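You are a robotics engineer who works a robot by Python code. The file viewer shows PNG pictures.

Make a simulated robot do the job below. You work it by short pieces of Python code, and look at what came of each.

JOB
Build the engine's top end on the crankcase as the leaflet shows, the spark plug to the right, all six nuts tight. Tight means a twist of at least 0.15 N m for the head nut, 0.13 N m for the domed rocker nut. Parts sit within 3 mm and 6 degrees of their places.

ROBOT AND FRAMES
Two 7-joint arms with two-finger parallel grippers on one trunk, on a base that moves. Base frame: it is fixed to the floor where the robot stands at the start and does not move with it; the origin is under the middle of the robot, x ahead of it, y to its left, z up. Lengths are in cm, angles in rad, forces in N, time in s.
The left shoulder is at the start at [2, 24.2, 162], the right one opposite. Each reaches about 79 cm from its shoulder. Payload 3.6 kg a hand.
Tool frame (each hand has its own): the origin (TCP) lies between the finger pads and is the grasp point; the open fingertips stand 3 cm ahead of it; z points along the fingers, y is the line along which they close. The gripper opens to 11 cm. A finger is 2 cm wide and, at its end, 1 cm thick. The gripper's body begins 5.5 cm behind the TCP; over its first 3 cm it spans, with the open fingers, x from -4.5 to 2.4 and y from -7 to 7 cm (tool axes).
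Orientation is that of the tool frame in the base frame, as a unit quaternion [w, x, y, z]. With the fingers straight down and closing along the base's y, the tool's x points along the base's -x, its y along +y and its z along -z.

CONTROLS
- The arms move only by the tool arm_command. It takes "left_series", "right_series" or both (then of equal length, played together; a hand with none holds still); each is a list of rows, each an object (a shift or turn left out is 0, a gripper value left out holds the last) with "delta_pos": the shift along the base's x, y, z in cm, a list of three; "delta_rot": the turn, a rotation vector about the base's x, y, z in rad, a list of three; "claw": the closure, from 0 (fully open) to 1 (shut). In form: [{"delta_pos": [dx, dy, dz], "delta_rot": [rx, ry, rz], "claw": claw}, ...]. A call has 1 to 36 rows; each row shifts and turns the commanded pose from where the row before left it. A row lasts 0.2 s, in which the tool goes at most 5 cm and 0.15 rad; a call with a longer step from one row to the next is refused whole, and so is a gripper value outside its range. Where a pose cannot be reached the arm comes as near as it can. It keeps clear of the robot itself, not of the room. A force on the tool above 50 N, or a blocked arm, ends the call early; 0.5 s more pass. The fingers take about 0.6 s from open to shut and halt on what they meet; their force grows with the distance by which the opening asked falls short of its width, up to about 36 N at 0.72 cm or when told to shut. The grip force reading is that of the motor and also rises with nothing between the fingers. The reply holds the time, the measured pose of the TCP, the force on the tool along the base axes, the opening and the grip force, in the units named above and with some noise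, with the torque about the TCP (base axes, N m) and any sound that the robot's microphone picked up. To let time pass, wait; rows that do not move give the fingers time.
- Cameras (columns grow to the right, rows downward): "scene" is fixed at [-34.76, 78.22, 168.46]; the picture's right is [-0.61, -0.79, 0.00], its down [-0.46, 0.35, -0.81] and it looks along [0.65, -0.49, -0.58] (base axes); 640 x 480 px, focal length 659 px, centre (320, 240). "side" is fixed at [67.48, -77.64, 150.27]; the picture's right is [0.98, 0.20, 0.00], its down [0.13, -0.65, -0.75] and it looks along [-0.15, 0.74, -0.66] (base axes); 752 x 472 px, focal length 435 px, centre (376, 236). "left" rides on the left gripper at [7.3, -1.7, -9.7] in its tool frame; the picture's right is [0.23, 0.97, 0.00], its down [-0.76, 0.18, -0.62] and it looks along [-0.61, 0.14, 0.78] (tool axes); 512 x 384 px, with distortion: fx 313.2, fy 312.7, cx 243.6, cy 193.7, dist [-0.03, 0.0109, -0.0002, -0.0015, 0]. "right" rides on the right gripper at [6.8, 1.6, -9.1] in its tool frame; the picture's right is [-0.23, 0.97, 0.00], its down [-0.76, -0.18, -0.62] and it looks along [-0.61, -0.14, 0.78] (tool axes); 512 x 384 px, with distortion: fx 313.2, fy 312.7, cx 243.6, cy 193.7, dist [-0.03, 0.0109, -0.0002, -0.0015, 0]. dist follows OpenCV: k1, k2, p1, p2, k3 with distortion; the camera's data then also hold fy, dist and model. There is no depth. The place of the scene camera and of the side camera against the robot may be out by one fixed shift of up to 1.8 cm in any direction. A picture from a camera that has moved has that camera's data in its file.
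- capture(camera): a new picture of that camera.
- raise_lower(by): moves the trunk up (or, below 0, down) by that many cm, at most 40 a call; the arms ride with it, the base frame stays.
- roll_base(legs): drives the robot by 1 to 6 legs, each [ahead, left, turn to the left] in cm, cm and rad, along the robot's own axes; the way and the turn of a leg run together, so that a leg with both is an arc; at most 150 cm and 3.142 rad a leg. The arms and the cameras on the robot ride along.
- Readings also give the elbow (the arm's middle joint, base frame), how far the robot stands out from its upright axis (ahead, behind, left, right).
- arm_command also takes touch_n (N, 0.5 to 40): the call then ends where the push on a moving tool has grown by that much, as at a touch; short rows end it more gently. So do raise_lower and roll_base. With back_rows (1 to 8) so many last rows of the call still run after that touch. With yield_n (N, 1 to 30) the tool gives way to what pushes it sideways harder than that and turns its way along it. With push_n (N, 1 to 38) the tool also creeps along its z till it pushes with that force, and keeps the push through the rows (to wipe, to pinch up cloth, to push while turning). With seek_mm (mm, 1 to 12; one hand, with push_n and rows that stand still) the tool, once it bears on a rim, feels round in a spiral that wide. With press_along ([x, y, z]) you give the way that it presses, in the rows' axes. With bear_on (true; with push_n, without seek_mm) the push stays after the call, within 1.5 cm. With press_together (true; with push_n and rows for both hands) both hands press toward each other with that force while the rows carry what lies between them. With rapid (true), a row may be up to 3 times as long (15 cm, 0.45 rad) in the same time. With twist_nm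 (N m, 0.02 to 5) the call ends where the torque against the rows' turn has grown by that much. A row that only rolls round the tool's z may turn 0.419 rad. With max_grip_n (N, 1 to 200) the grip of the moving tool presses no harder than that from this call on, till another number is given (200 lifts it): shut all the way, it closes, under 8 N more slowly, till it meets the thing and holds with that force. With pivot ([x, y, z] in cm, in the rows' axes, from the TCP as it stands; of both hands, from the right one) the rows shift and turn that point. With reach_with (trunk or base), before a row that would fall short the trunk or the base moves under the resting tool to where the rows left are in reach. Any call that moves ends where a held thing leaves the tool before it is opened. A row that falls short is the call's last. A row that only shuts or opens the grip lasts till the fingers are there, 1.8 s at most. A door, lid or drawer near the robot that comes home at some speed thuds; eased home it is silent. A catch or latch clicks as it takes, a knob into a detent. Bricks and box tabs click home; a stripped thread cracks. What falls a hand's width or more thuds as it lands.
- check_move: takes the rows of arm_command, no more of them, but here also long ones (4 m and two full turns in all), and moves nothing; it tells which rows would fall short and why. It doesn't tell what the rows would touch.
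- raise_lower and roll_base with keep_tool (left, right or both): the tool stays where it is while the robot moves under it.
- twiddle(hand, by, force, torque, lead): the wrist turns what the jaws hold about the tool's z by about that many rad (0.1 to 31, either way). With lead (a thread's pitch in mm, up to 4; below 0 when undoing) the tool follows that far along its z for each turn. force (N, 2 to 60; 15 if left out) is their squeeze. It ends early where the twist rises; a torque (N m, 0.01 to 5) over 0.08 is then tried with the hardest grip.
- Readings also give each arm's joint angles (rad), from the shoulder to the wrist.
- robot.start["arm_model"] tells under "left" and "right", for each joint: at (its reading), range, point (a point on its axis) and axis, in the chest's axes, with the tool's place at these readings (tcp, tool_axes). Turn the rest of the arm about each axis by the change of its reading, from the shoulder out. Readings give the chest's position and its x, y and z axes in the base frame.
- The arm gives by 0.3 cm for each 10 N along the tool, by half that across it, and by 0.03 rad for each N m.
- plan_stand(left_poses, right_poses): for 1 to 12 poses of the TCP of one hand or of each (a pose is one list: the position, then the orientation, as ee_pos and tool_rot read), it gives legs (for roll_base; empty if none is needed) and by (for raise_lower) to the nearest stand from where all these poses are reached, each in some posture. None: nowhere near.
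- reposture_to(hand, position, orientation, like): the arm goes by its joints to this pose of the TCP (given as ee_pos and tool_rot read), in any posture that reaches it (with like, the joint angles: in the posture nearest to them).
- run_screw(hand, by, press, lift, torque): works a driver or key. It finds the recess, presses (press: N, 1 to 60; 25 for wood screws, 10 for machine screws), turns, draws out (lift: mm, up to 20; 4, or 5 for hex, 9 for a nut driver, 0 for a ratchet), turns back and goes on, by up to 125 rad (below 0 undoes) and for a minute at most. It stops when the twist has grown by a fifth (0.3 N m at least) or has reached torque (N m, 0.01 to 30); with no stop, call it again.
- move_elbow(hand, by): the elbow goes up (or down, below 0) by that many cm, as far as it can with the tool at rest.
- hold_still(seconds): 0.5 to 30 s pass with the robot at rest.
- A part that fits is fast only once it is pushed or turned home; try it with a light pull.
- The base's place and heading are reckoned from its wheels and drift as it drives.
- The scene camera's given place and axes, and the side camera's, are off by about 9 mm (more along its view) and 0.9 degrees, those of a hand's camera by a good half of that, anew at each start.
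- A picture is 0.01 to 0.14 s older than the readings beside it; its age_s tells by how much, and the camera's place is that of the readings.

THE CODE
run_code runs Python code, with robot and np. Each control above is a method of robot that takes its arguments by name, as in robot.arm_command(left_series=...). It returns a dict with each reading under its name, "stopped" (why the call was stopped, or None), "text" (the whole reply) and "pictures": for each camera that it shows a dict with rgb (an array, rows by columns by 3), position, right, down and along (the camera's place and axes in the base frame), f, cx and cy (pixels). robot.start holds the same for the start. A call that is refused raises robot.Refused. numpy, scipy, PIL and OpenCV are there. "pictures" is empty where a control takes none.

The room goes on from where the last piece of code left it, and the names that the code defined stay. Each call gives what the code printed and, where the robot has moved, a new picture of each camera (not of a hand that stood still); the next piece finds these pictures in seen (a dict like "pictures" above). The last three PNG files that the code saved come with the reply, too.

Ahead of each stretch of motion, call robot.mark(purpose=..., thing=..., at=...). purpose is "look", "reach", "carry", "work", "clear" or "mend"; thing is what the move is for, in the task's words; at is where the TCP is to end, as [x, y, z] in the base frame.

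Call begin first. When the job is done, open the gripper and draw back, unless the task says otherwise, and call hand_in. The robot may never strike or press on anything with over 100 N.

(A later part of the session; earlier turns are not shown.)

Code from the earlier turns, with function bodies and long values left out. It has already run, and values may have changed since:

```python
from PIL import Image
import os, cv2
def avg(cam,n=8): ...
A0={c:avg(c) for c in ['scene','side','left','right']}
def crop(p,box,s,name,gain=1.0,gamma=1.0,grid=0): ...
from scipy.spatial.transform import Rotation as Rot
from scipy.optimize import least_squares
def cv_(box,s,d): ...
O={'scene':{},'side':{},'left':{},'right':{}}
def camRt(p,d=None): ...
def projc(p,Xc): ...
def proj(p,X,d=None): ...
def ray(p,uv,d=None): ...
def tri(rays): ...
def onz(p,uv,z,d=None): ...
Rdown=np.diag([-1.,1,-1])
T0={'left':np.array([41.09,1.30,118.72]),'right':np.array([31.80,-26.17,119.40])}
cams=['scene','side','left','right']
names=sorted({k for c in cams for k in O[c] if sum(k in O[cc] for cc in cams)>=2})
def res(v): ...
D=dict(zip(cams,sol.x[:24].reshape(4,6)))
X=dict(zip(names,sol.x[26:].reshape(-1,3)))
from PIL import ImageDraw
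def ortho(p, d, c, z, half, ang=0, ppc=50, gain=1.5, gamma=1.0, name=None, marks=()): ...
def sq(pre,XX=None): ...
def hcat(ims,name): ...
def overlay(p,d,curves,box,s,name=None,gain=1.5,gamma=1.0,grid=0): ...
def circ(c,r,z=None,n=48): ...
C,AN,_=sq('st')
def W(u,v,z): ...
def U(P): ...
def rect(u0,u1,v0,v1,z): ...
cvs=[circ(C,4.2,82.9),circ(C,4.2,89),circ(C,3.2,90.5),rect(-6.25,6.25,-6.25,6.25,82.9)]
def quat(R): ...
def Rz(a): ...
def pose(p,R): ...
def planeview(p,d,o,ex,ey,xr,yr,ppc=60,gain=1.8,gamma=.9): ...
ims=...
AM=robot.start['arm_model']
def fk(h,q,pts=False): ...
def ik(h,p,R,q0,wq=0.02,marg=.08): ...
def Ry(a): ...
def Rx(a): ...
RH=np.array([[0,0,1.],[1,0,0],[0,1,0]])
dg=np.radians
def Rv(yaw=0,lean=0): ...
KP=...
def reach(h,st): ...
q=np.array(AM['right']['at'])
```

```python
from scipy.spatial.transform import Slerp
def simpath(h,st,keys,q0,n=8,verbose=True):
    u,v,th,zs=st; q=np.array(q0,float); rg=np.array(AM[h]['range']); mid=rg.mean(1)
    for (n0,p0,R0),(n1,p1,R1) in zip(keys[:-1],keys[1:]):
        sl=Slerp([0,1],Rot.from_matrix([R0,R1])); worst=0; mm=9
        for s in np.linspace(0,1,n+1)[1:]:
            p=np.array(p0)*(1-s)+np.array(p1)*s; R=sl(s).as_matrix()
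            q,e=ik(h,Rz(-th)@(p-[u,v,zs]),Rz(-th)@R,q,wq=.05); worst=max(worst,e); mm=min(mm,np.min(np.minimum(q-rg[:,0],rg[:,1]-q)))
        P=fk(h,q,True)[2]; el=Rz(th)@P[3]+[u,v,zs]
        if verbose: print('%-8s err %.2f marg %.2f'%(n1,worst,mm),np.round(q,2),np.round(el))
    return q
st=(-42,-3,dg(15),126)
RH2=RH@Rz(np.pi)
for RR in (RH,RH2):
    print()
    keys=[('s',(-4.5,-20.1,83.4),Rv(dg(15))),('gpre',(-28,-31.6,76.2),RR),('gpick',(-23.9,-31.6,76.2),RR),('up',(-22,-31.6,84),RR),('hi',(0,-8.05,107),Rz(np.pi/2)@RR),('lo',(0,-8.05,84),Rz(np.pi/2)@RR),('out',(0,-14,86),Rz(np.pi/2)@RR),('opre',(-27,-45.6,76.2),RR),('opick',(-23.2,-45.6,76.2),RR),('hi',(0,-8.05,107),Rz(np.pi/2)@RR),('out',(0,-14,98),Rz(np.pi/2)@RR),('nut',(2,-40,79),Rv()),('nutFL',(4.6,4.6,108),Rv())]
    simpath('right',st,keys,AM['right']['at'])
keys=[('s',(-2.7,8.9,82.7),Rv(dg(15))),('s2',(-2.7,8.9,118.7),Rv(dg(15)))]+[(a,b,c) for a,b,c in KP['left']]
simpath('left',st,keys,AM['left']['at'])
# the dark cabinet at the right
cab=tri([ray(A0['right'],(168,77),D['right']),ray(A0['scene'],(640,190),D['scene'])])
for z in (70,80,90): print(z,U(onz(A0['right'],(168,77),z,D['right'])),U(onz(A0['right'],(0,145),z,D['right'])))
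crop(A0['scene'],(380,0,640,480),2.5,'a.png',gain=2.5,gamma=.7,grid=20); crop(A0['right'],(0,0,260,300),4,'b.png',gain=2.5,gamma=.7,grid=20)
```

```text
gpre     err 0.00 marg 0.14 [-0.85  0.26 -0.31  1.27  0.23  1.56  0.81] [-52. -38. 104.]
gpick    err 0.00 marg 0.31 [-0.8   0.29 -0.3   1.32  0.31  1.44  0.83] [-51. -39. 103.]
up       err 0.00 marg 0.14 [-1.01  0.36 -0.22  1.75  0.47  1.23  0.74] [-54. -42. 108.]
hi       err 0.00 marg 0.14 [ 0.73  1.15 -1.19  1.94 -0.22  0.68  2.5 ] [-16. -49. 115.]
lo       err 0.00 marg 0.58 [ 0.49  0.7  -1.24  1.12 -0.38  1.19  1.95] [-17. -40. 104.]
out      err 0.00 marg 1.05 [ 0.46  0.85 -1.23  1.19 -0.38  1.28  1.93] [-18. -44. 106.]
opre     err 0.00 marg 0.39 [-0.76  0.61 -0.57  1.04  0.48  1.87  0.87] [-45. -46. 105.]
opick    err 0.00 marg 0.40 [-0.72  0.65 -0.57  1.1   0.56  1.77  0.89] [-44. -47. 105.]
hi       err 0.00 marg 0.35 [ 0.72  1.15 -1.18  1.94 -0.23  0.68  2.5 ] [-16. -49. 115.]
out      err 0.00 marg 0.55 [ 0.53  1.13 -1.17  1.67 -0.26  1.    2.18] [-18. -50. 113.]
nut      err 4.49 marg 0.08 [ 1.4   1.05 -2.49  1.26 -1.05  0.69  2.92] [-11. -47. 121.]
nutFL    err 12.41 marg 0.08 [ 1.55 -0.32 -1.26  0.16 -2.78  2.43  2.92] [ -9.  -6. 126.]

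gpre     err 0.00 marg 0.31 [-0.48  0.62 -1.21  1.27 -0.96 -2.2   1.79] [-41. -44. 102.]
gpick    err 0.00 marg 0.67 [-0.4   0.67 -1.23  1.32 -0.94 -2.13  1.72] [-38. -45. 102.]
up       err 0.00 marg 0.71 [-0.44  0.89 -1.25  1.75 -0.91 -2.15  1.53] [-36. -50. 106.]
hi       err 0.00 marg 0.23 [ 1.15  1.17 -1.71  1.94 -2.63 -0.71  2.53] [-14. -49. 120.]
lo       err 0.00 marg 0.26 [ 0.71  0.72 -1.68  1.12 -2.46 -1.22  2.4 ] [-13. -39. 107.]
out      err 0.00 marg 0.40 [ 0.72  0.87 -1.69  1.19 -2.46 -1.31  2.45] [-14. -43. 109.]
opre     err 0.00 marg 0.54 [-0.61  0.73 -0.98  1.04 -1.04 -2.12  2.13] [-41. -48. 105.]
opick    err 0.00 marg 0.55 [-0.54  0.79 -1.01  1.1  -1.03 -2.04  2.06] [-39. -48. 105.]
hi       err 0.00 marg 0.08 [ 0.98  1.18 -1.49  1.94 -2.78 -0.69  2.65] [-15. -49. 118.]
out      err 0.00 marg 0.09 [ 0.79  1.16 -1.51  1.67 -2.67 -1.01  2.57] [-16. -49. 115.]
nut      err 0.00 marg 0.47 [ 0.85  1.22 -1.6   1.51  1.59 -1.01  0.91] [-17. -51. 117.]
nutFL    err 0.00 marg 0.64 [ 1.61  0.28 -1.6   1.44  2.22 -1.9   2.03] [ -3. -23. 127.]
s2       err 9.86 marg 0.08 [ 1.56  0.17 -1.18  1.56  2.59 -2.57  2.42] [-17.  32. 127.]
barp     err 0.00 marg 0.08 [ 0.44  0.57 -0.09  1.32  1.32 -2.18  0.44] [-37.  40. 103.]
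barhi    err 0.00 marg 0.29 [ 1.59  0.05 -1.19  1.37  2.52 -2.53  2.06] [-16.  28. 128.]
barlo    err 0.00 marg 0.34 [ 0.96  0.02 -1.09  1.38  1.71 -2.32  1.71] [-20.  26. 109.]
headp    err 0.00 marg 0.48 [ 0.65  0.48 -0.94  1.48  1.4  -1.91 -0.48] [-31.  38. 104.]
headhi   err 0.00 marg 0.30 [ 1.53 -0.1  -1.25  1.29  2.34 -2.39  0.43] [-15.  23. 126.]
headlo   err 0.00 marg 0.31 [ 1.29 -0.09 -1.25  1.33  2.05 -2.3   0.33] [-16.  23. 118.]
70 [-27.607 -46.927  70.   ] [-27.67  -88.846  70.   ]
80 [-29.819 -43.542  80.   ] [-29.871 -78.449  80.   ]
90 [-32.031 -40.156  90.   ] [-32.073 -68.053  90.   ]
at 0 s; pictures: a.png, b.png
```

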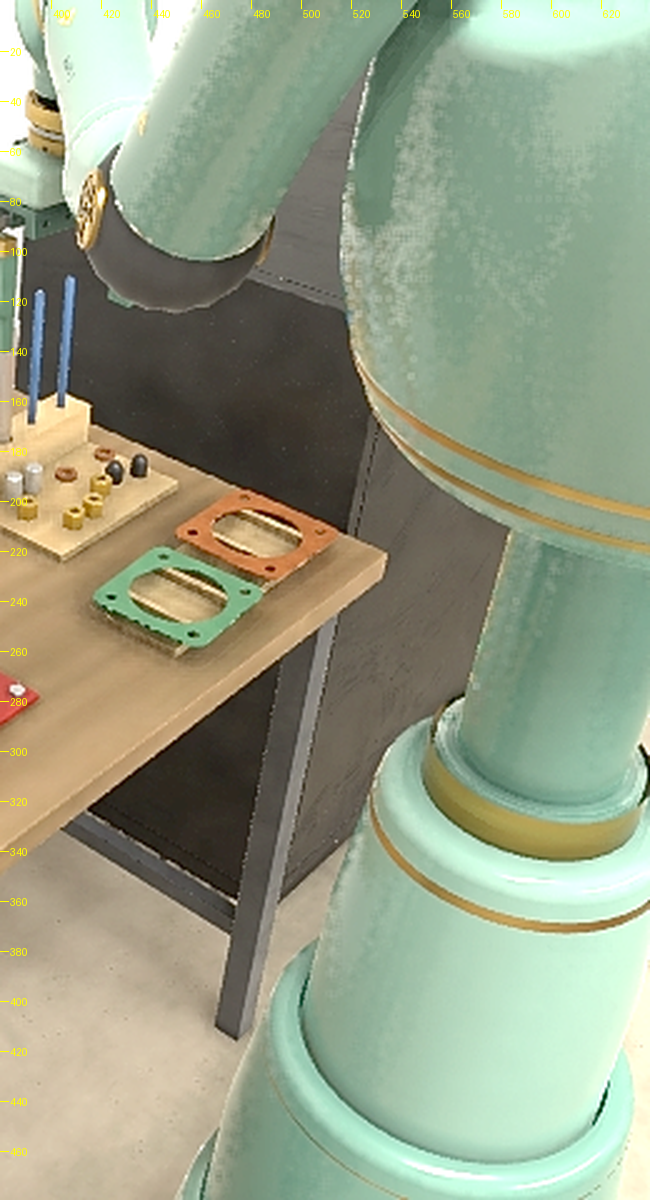

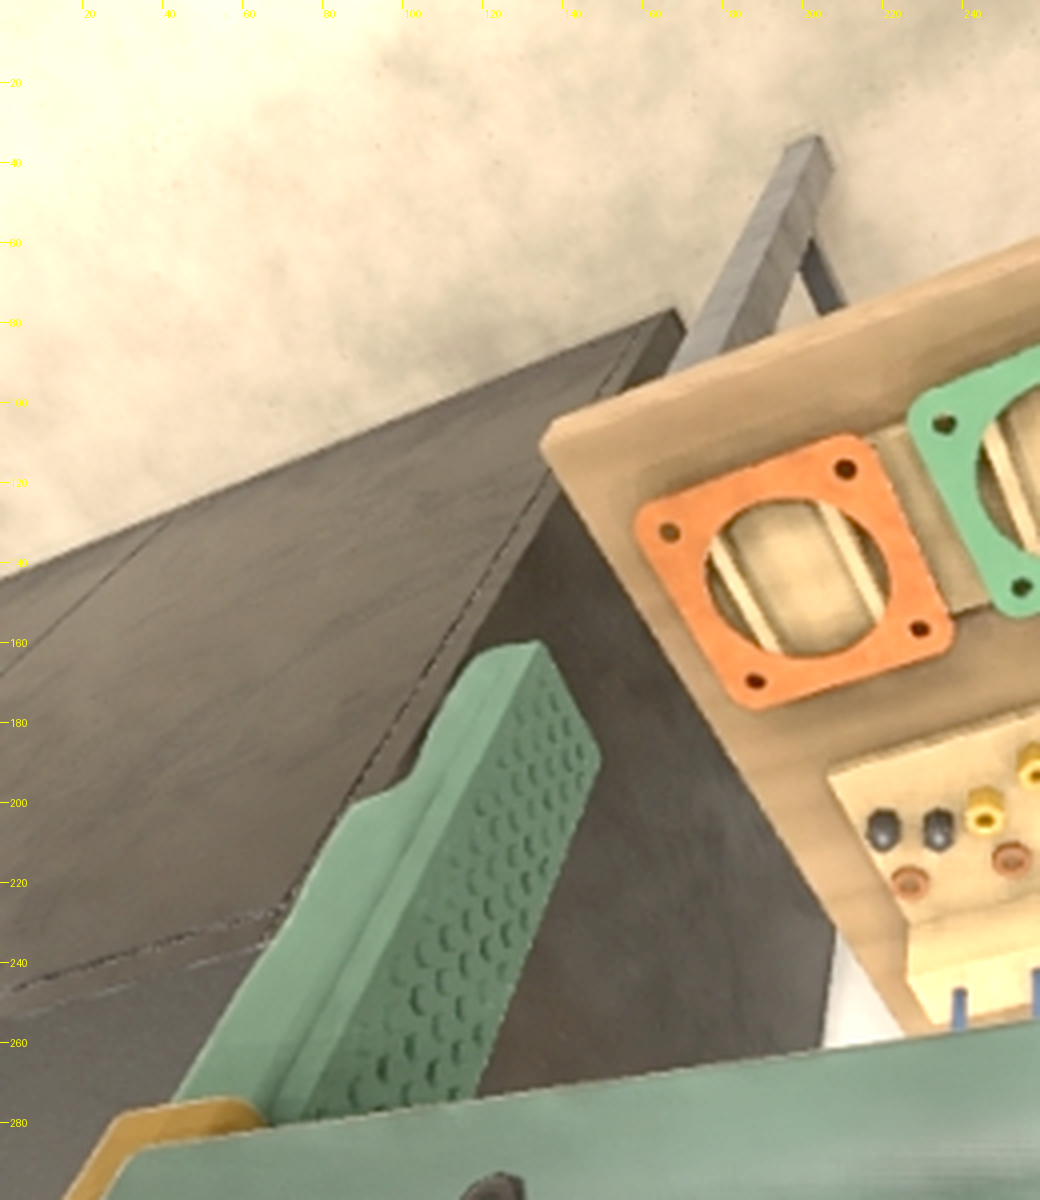

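```python
rng=np.random.default_rng(0)
def sols(h,st,p,R,n=24):
    u,v,th,zs=st; rg=np.array(AM[h]['range']); out=[]
    for i in range(n):
        q0=np.array([rng.uniform(-.8,1.6),rng.uniform(0,1.1),rng.uniform(-1.6,.3),1.4,rng.uniform(-2.5,2.5),rng.choice([-1.6,1.6]),rng.uniform(-2.5,2.5)])
        q,e=ik(h,Rz(-th)@(np.array(p)-[u,v,zs]),Rz(-th)@R,q0,wq=.01,marg=.1)
        if e<.05:
            el=Rz(th)@fk(h,q,True)[2][3]+[u,v,zs]; out.append((q,el))
    return out
for st in [(-42,-3,dg(15),127),(-41.5,-6,0,126)]:
    print(st)
    for nm,p,R in [('gpick',(-23.9,-31.6,76.2),RH),('hi',(0,-8.05,106),Rz(np.pi/2)@RH),('lo',(0,-8.05,84),Rz(np.pi/2)@RH)]:
        S=sols('right',st,p,R,20)
        print(nm)
        for q,el in sorted(S,key=lambda s:(s[0][5]>0,s[0][2]))[::2]: print('   ',np.round(q,2),np.round(el))
```

```text
(-42, -3, np.float64(0.2617993877991494), 127)
gpick
    [-0.06  0.65 -1.82  1.26 -0.18 -2.66 -0.98] [-32. -43. 101.]
    [-0.55  0.57 -0.93  1.26 -1.27 -1.89 -1.48] [-42. -44. 103.]
    [-0.25  0.66 -1.48  1.26  0.77  2.32  0.16] [-36. -44. 101.]
    [-0.36  0.65 -1.28  1.26  0.75  2.16  0.26] [-38. -44. 102.]
    [-0.47  0.61 -1.07  1.26  0.7   2.    0.37] [-40. -44. 102.]
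    [-0.55  0.57 -0.93  1.26  0.66  1.89  0.44] [-42. -43. 103.]
    [-0.71  0.41 -0.55  1.26  0.48  1.62  0.67] [-47. -41. 103.]
    [-0.8   0.01  0.09  1.26 -0.13  1.3   1.18] [-53. -32. 103.]
    [-0.77 -0.12  0.29  1.26 -0.39  1.28  1.35] [-54. -28. 103.]
    [-0.72 -0.25  0.5   1.26 -0.66  1.31  1.5 ] [-53. -25. 102.]
hi
    [ 1.35  1.12 -2.01  1.89 -2.38 -0.8  -0.8 ] [-12. -48. 122.]
    [ 0.94  1.15 -1.5   1.89 -2.76 -0.72 -0.53] [-15. -49. 118.]
    [ 0.94  1.15 -1.5   1.89 -2.76 -0.72 -0.53] [-15. -49. 118.]
    [ 0.06  0.4   0.01  1.89  2.27 -1.44  0.79] [-26. -36.  98.]
    [ 0.96  1.15 -1.53  1.89  0.03  0.72  2.22] [-15. -49. 118.]
    [ 0.44  1.05 -0.85  1.89 -0.53  0.74  2.68] [-18. -49. 112.]
    [ 0.27  0.95 -0.6   1.89 -0.81  0.82  2.87] [-20. -47. 109.]
lo
    [ 1.02  0.55 -2.42  1.06 -1.72 -1.5  -0.92] [ -8. -34. 111.]
    [ 0.75  0.68 -1.78  1.06 -2.36 -1.27 -0.77] [-13. -38. 108.]
    [ 0.59  0.69 -1.46  1.06 -2.66 -1.23 -0.64] [-15. -39. 106.]
    [ 0.2   0.47 -0.51  1.06  2.76 -1.4  -0.13] [-23. -36. 100.]
    [ 0.18  0.42 -0.42  1.06  2.68 -1.44 -0.08] [-23. -35.  99.]
    [ 0.69  0.69 -1.66  1.06 -0.02  1.25  1.72] [-14. -39. 107.]
    [ 0.66  0.69 -1.6   1.06 -0.08  1.24  1.76] [-14. -39. 106.]
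    [ 0.32  0.6  -0.88  1.06 -0.77  1.27  2.1 ] [-20. -38. 102.]
    [ 0.25  0.53 -0.68  1.06 -0.98  1.33  2.17] [-21. -37. 101.]
(-41.5, -6, 0, 126)
gpick
    [ 0.09  0.67 -1.84  1.38 -0.69 -2.19 -1.49] [-38. -47. 100.]
    [-0.21  0.68 -1.34  1.38 -1.18 -1.82 -1.68] [-44. -47. 100.]
    [-0.    0.69 -1.67  1.38  0.89  2.06  0.18] [-40. -48. 100.]
    [-0.33  0.64 -1.13  1.38  0.76  1.67  0.41] [-47. -47. 101.]
    [-0.57  0.48 -0.67  1.38  0.52  1.36  0.67] [-53. -43. 101.]
    [-0.63  0.41 -0.53  1.38  0.41  1.27  0.77] [-55. -41. 101.]
    [-0.65  0.36 -0.45  1.38  0.33  1.22  0.84] [-56. -40. 101.]
    [-0.73  0.01  0.03  1.38 -0.31  1.07  1.32] [-58. -31. 101.]
    [-0.7  -0.18  0.28  1.38 -0.71  1.12  1.56] [-57. -25. 101.]
hi
    [ 1.52  0.62 -2.18  1.68 -2.17 -0.88 -0.78] [-13. -46. 123.]
    [ 1.26  0.72 -1.79  1.68 -2.68 -0.74 -0.49] [-16. -49. 118.]
    [ 0.7   0.64 -1.    1.68  2.67 -0.86  0.28] [-21. -47. 107.]
    [ 0.57  0.55 -0.79  1.68  2.49 -0.99  0.46] [-23. -45. 104.]
    [ 0.47  0.44 -0.61  1.68  2.35 -1.15  0.61] [-24. -42. 101.]
    [ 0.34  0.17 -0.27  1.68  2.16 -1.54  0.85] [-27. -35.  98.]
    [ 1.45  0.66 -2.07  1.68  0.4   0.83  1.99] [-14. -47. 122.]
    [ 1.13  0.73 -1.6   1.68 -0.14  0.72  2.45] [-17. -49. 115.]
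    [ 0.77  0.67 -1.1   1.68 -0.8   0.82  2.9 ] [-20. -47. 108.]
lo
    [ 0.95  0.26 -2.13  0.77 -2.16 -1.39 -0.64] [-15. -36. 107.]
    [ 0.91  0.28 -2.02  0.77 -2.28 -1.36 -0.61] [-16. -36. 106.]
    [ 0.89  0.29 -1.97  0.77 -2.34 -1.35 -0.59] [-16. -36. 106.]
    [ 0.82  0.31 -1.75  0.77 -2.58 -1.32 -0.52] [-18. -37. 105.]
    [ 0.44  0.14 -0.54  0.77  2.53 -1.57 -0.  ] [-24. -33.  99.]
    [ 0.38 -0.03 -0.07  0.77  2.17 -1.81  0.16] [-25. -29.  98.]
    [ 0.72  0.32 -1.48  0.77 -0.47  1.32  2.  ] [-19. -37. 103.]
    [ 0.69  0.31 -1.39  0.77 -0.56  1.32  2.03] [-20. -37. 103.]
at 0 s; pictures: none, as the robot has not moved
```

```python
def mkrows(p0,R0,keys):
    rows=[]
    for p,R in keys:
        rows.append(dict(delta_pos=[float(x) for x in np.array(p)-p0],delta_rot=[float(x) for x in Rot.from_matrix(R@R0.T).as_rotvec()])); p0,R0=np.array(p),R
    return rows
def rel(st,p,R):
    u,v,th,zs=st; return Rz(-th)@(np.array(p,float)-[u,v,zs])+[0,0,162.03],Rz(-th)@R
for st in [(-42,-3,dg(15),127),(-41.5,-4,dg(8),127)]:
  print(st)
  for RR in (RH,RH2):
    keys=[((-29,-31.6,86),RR),((-28,-31.6,76.2),RR),((-23.9,-31.6,76.2),RR),((-22,-31.6,84),RR),((0,-8.05,106),Rz(np.pi/2)@RR),((0,-8.05,84),Rz(np.pi/2)@RR),((0,-14,86),Rz(np.pi/2)@RR),((-27,-45.6,84),RR),((-27,-45.6,76.2),RR),((-23.2,-45.6,76.2),RR),((0,-8.05,106),Rz(np.pi/2)@RR)]
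    r=robot.check_move(right_series=mkrows(T0['right'],Rdown,[rel(st,*k) for k in keys])); print(r['text'])
r=robot.check_move(left_series=[dict(delta_pos=[0,0,5.])]*7); print(r['text'])
print(r.keys())
```

```text
(-42, -3, np.float64(0.2617993877991494), 127)
every row is in reach
every row is in reach
(-41.5, -4, np.float64(0.13962634015954636), 127)
every row is in reach
every row is in reach
every row is in reach
dict_keys(['stopped', 'text', 'every row is in reach', 'pictures'])
at 0 s; pictures: scene, side
```

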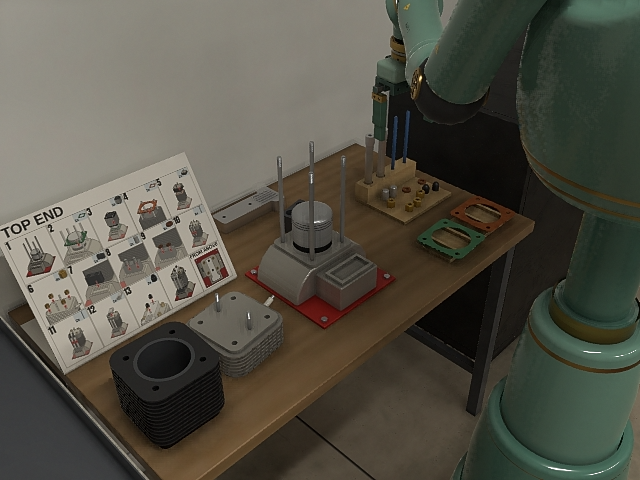

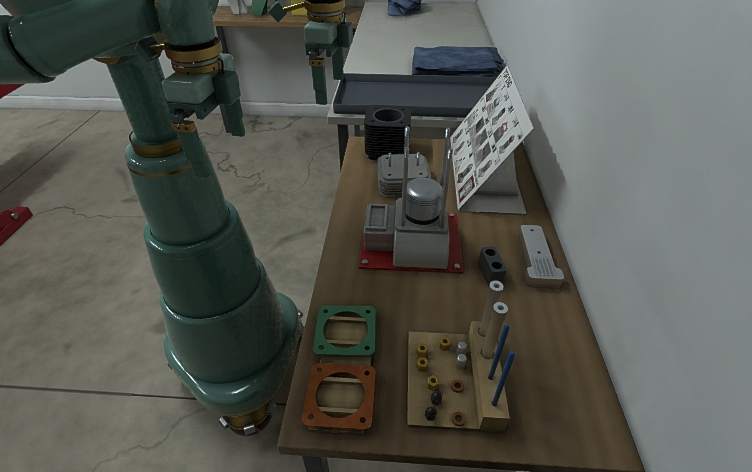

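```python
C0,AN0=C.copy(),AN
XU={k:U(v) for k,v in X.items()}   # table-frame model
LOG=[]; S={}
def q2R(q): return Rot.from_quat([q[1],q[2],q[3],q[0]]).as_matrix()
def note(r,hands=('left','right'),quiet=False):
    global last
    last=r; LOG.append({k:v for k,v in r.items() if k!='pictures'})
    if quiet: return r
    print('t',r.get('time'),'stopped:',r.get('stopped'))
    for h in hands:
        if h+'_ee_pos' in r:
            print(' ',h,'U',U(r[h+'_ee_pos']),'F',r[h+'_force'],'M',r[h+'_moment'],'w',r[h+'_gripper_width'],'g',r[h+'_grasp_force'],'q',r[h+'_joint angles'])
    known=('time','left_','right_','trunk travel','robot x','stands out','chest','at ')
    for l in r['text'].split('\n'):
        if not l.startswith(known): print('  >',l)
    return r
tgt=W(-42,-3,0); th=AN+dg(15)
V=np.array([[np.sin(th),-(1-np.cos(th))],[1-np.cos(th),np.sin(th)]])/th
al=np.linalg.solve(V,tgt[:2]); print(tgt,th,al)
robot.mark(purpose='reach',thing='green base gasket',at=[float(x) for x in W(-4.5,-20,119.4)])
r=note(robot.roll_base(legs=[[float(al[0]),float(al[1]),float(th)]]))
print(r['text'])
```

```text
[19.368 -1.129  0.   ] 0.3986191955235666 [18.886 -4.974]
t 3.1 stopped: None
  left U [ -2.374   8.542 118.64 ] F [0.3, -1.0, -0.6] M [0.0, 0.01, 0.01] w 11.01 g 0.0 q [0.471, -0.122, -0.644, 1.295, 0.949, -2.169, 1.422]
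  right U [ -4.472 -20.412 119.25 ] F [0.3, 0.2, -1.2] M [-0.02, 0.02, -0.02] w 11.04 g 0.1 q [0.0, 0.382, -0.229, 1.974, 1.278, -2.37, 1.253]
time: 3.1
left_ee_pos: [57.05, 15.71, 118.64]
left_tool_rot: [-0.001, -0.196, 0.981, -0.001]
left_force: [0.3, -1.0, -0.6]
left_moment: [0.0, 0.01, 0.01]
left_gripper_width: 11.01
left_grasp_force: 0.0
left_joint angles: [0.471, -0.122, -0.644, 1.295, 0.949, -2.169, 1.422]
left_elbow: [28.86, 22.7, 135.66]
right_ee_pos: [58.92, -13.26, 119.25]
right_tool_rot: [-0.002, -0.197, 0.98, 0.0]
right_force: [0.3, 0.2, -1.2]
right_moment: [-0.02, 0.02, -0.02]
right_gripper_width: 11.04
right_grasp_force: 0.1
right_joint angles: [0.0, 0.382, -0.229, 1.974, 1.278, -2.37, 1.253]
right_elbow: [37.34, -32.15, 132.38]
trunk travel left (down, up): [-73.2, 3.1]
robot x, y, heading: [19.44, -1.37, 0.395]
stands out: [46.3, 30.1, 30.1, 42.0]
chest position: [19.55, -1.38, 161.99]
chest axes: [[0.9223, 0.3865, -0.0018], [-0.3865, 0.9223, 0.0004], [0.0018, 0.0003, 1.0]]
at 3 s; pictures: scene, right, left, side
```

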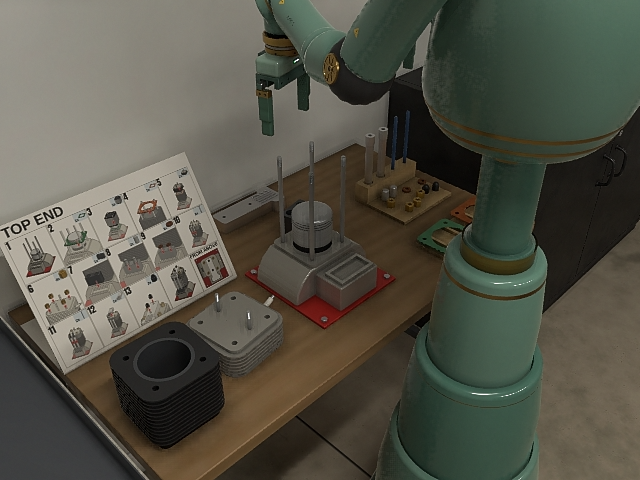

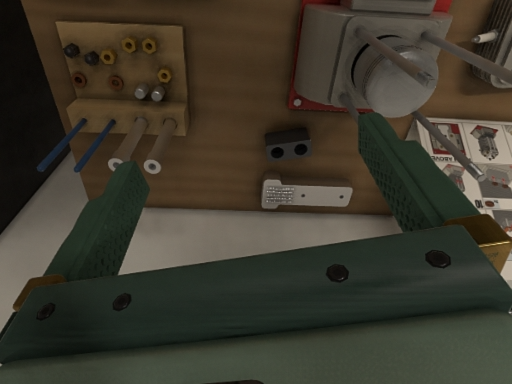

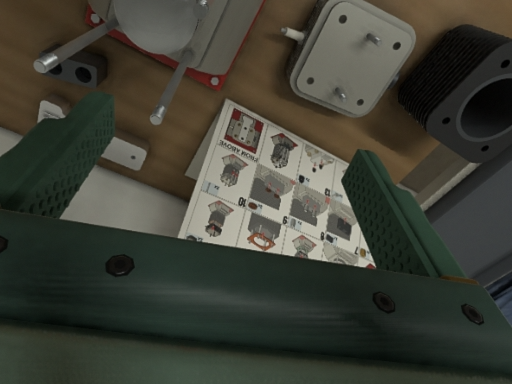

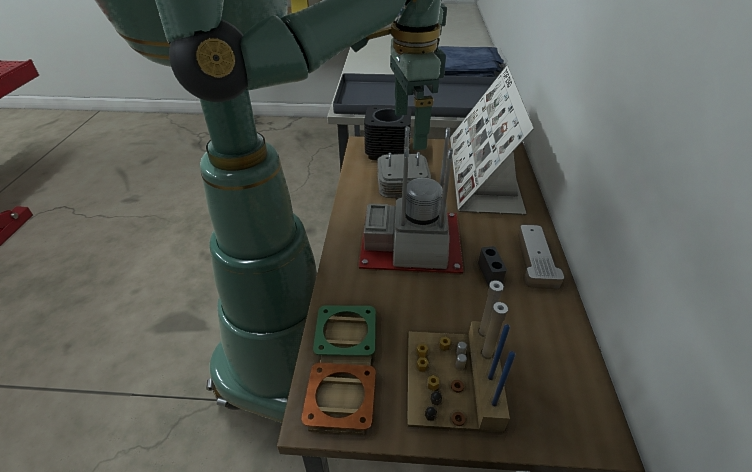

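```python
A1={c:avg(c,6) for c in cams}
def ovpts(p,d,pts,box,s,name=None,gain=1.5,gamma=1.0,grid=10):
    im=crop(p,box,s,None,gain,gamma,grid); dr=ImageDraw.Draw(im)
    for k,P in pts.items():
        R,t=camRt(p,d)
        if ((P-t)@R)[2]<1: continue
        u=(proj(p,P,d)+.5-np.array(box[:2]))*s
        if 0<u[0]<im.width and 0<u[1]<im.height:
            dr.line([u[0]-4,u[1],u[0]+4,u[1]],fill=(255,0,255));dr.line([u[0],u[1]-4,u[0],u[1]+4],fill=(255,0,255)); dr.text((u[0]+6,u[1]+4),k,fill=(0,255,255))
    if name: im.save(name)
    return im
ovpts(A1['right'],D['right'],X,(20,10,220,190),7,'a.png',gain=1.8)
ovpts(A1['right'],D['right'],X,(250,0,512,220),5.5,'b.png',gain=1.6)
ovpts(A1['left'],D['left'],X,(20,0,260,180),6,'c.png',gain=1.6)
```

```text
at 3 s; pictures: a.png, b.png, c.png
```

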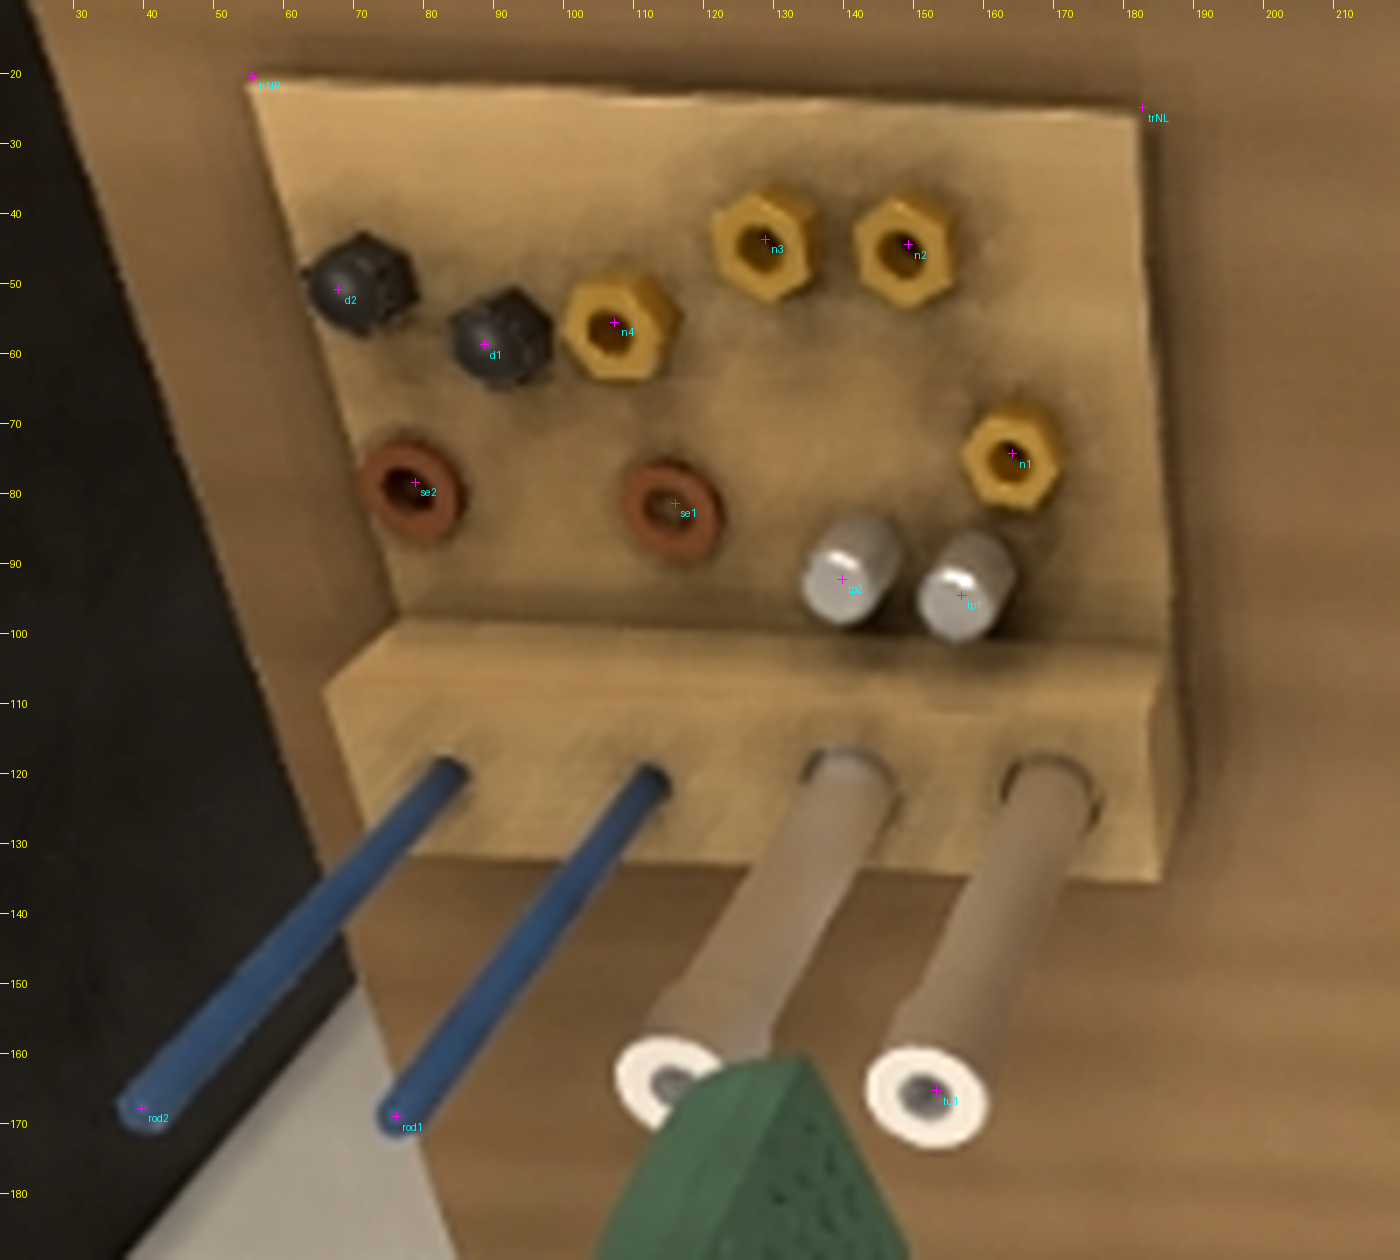

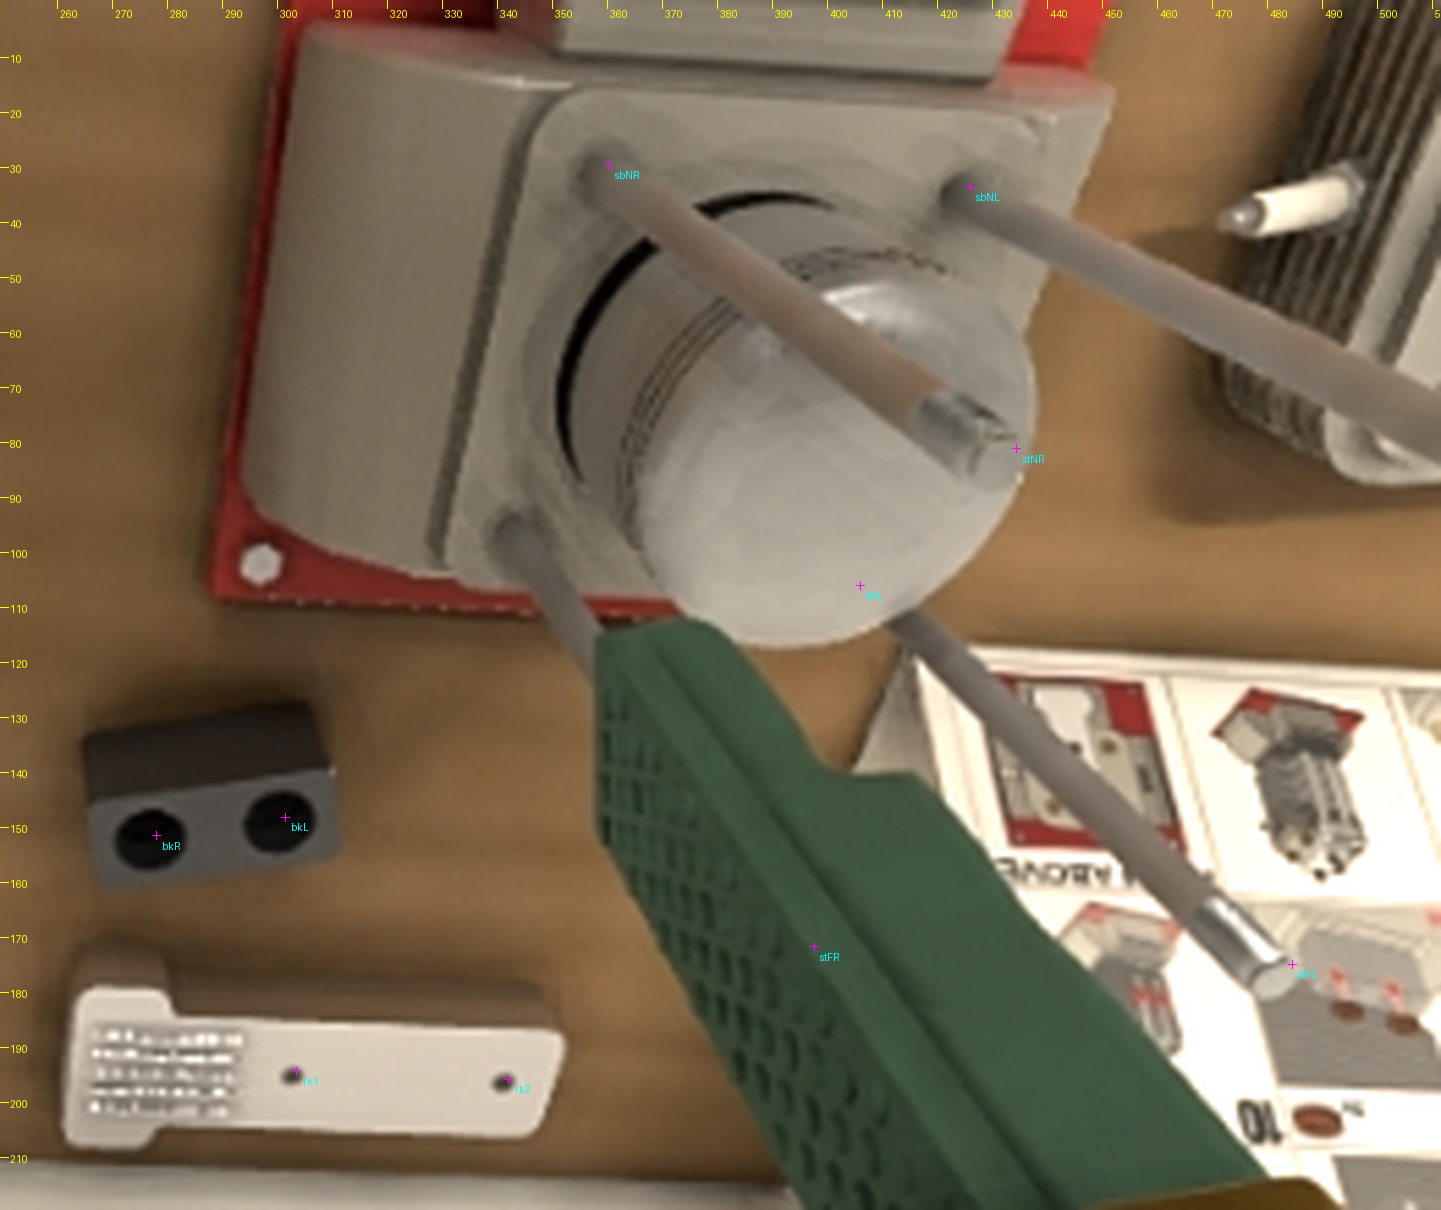

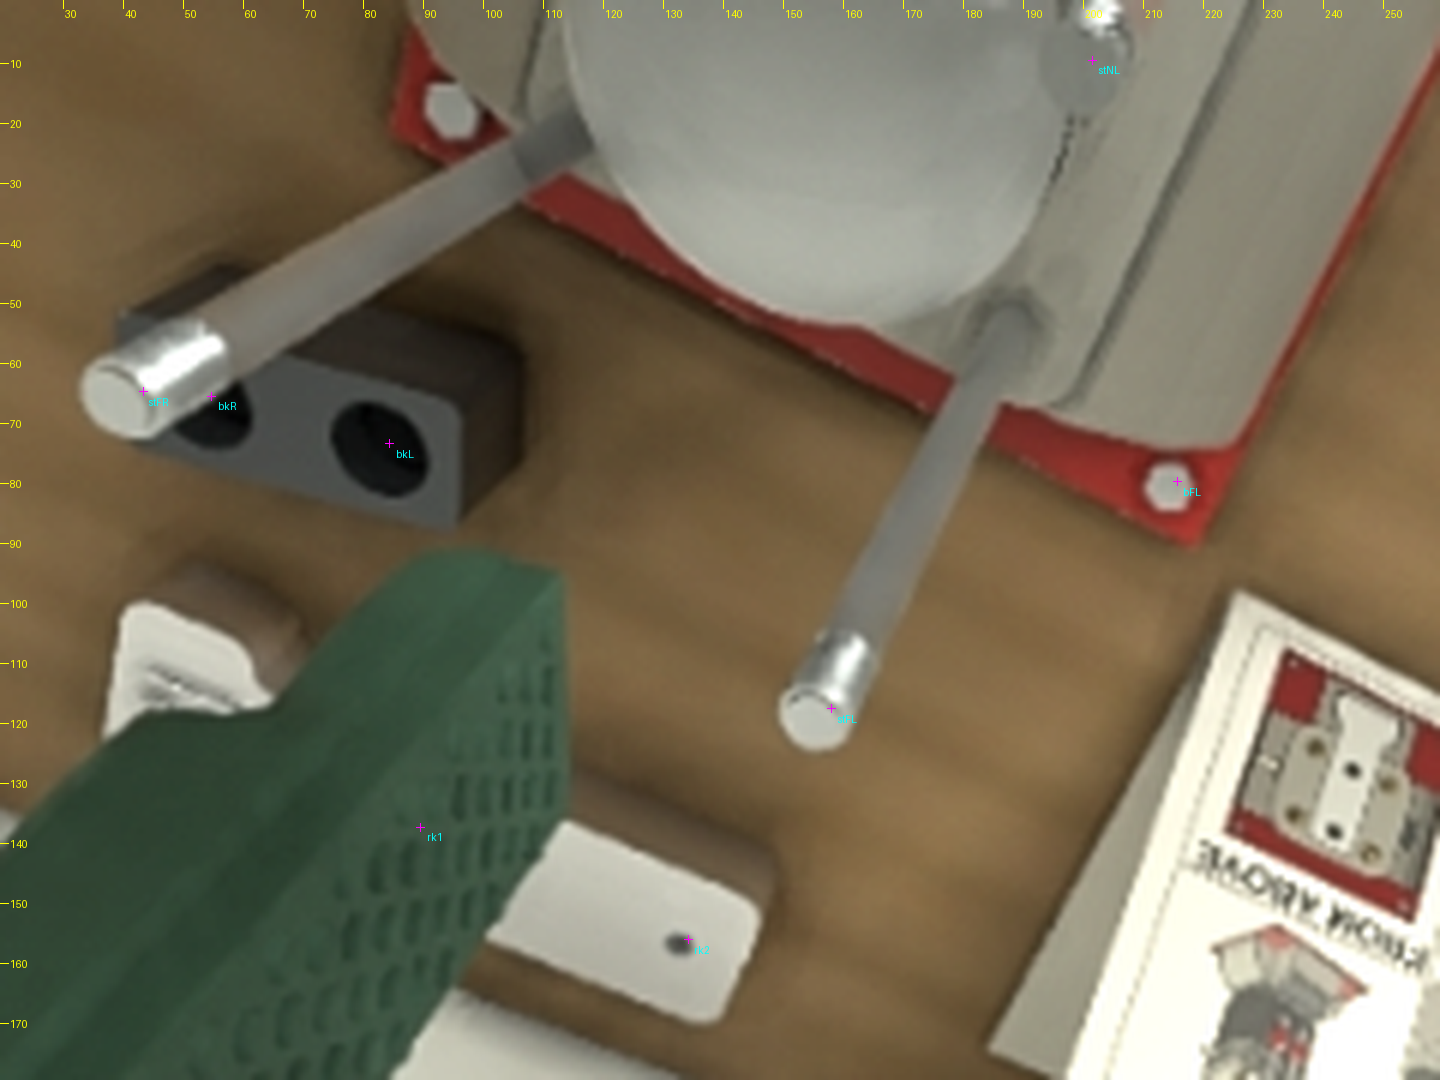

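```python
ovpts(A1['left'],D['left'],X,(270,0,512,170),6,'a.png',gain=1.7,gamma=.8)
im=crop(A1['left'],(170,90,390,275),6.5,None,gain=1.7).rotate(180+25,resample=Image.BICUBIC); im.save('b.png')
im=crop(A1['right'],(400,105,512,235),8,None,gain=1.7).rotate(180,resample=Image.BICUBIC); im.save('c.png')
```

```text
at 3 s; pictures: a.png, b.png, c.png
```

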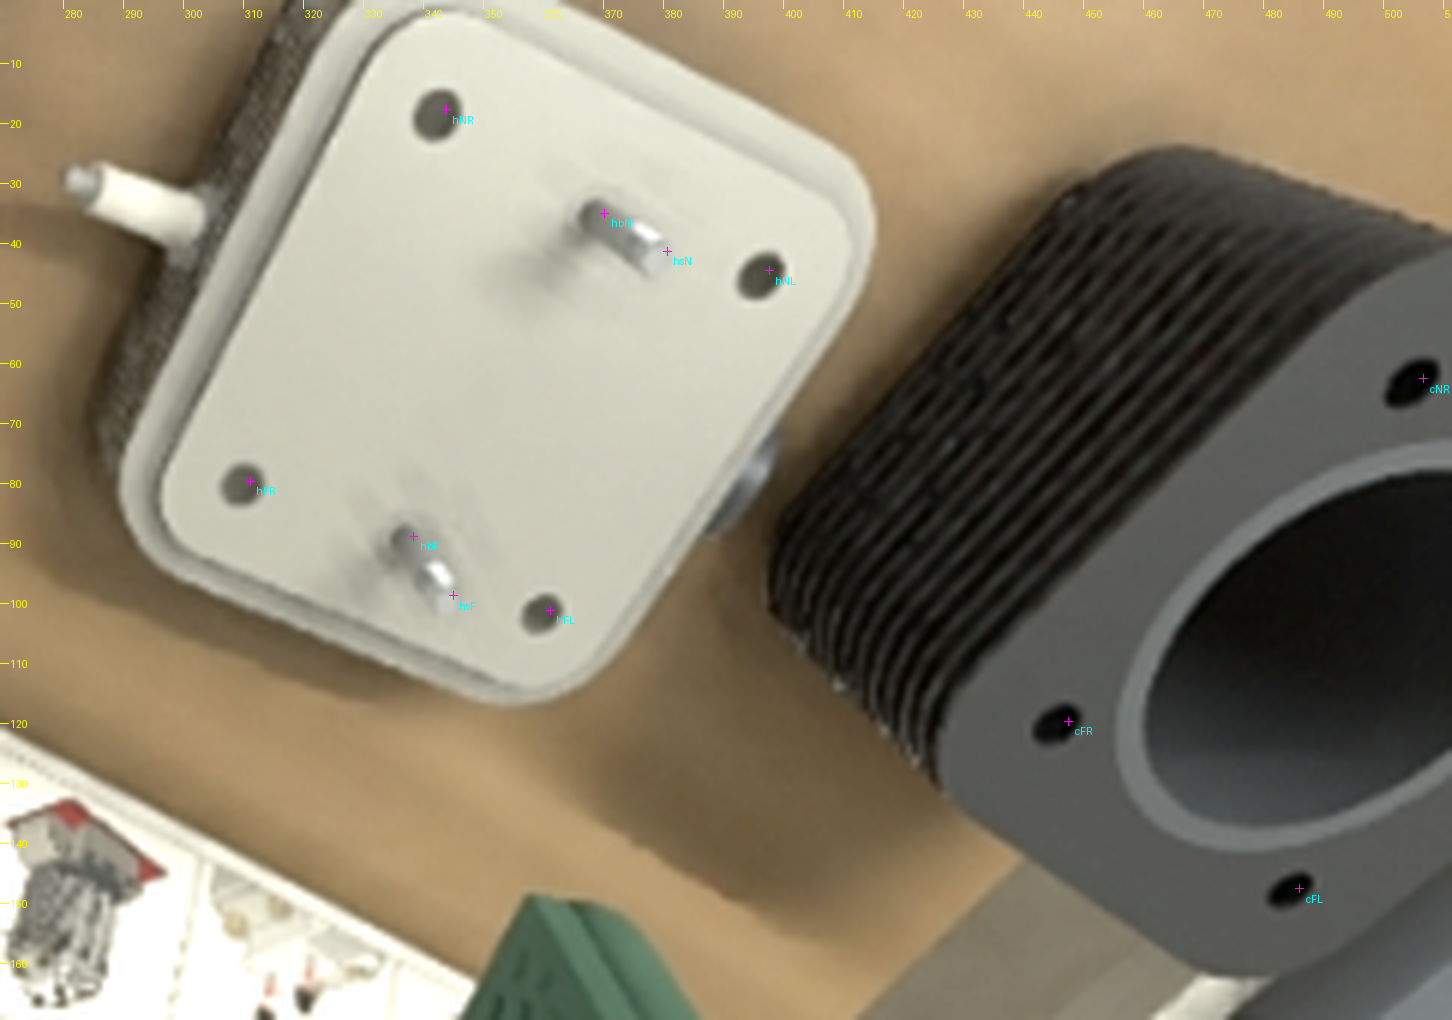

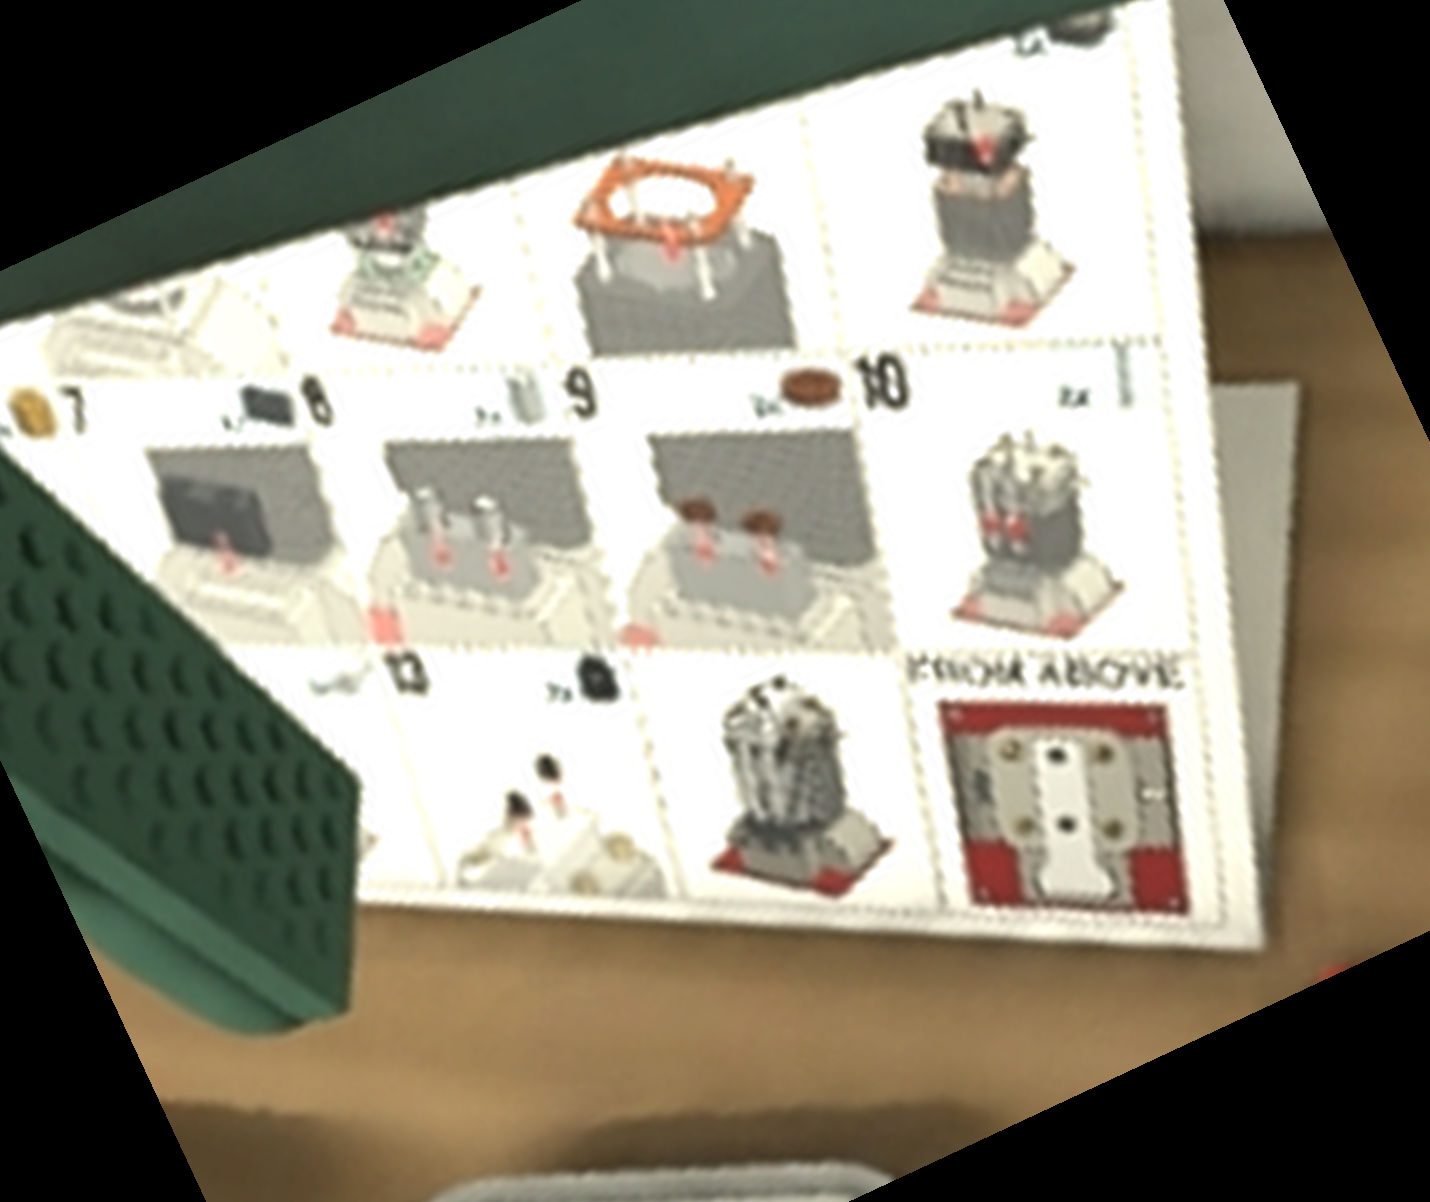

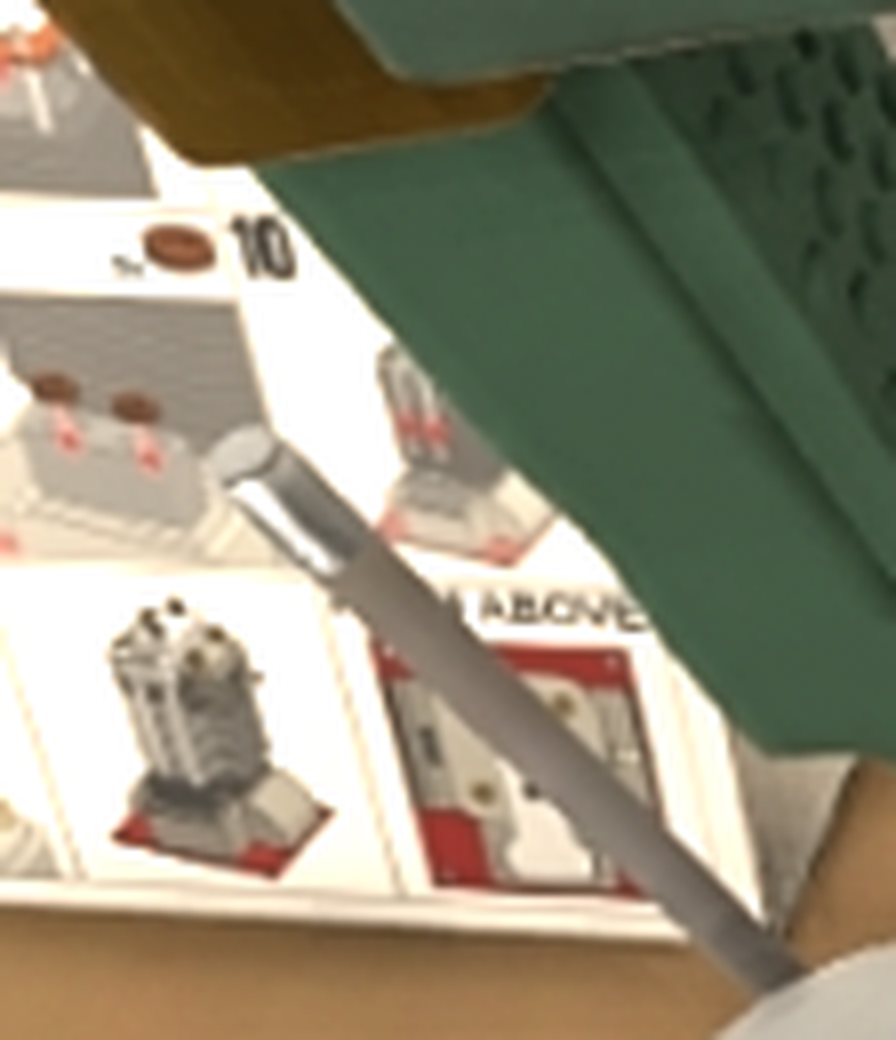

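```python
print(A1['scene']['position'],A1['side']['position'])
VW=[dict(p=A0[c],c=c,e=0,o=dict(O[c])) for c in cams]
o=cv_((20,10),7,dict(n4=(609,331),n3=(760,249),n2=(904,254),n1=(1008,461),se1=(670,511),se2=(408,490),tp2=(838,589),tp1=(956,603),tu1=(928,1097),tu2=(673,1086),rod1=(398,1116),rod2=(143,1110),trNR=(245,86),trNL=(1137,118)))
o.update(cv_((250,0),5.5,dict(bkR=(150,839),bkL=(279,822),rk1=(291,1076),rk2=(503,1083),bFR=(261,564),stFL=(1274,977),stNR=(996,463))))
VW.append(dict(p=A1['right'],c='right',e=1,o=o))
o=cv_((20,0),6,dict(stFR=(117,401),stFL=(816,721),stNL=(1079,76),bkL=(379,448),bFR=(452,111),bFL=(1168,486),rk2=(679,944)))
o.update(cv_((270,0),6,dict(hNR=(437,115),hNL=(761,276),hFR=(242,485),hFL=(542,614),cNR=(1411,383),cFR=(1057,724),cFL=(1290,890))))
VW.append(dict(p=A1['left'],c='left',e=1,o=o))
EP={0:np.array([C0[0],C0[1],AN0]),1:np.array([C0[0],C0[1],AN0])}
def WE(P,e):
    P=np.asarray(P,float); return P@Rz(e[2]).T+[e[0],e[1],0]
# nominal mounts (tool frame) of the hand cameras as given in the pictures
MT={'left':np.array([7.3,-1.7,-9.7]),'right':np.array([6.8,1.6,-9.1])}
MR={c:Rdown.T@camRt(A0[c])[0] for c in MT}
for c in MT:
    for A,r_ in ((A0,robot.start),(A1,LOG[0])):
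        Rt=q2R(r_[c+'_tool_rot']); print(c,Rt.T@(A[c]['position']-r_[c+'_ee_pos']),Rot.from_matrix(Rt.T@camRt(A[c])[0]@MR[c].T).as_rotvec())
```

```text
[-34.76  78.22 168.46] [ 67.48 -77.64 150.27]
left [ 7.15 -1.8  -9.62] [0. 0. 0.]
left [ 7.347 -1.711 -9.65 ] [-0.001 -0.001 -0.003]
right [ 6.75  1.72 -9.05] [0. 0. 0.]
right [ 6.556  1.655 -9.103] [-0.001 -0.    -0.001]
at 3 s; pictures: none, as the robot has not moved
```

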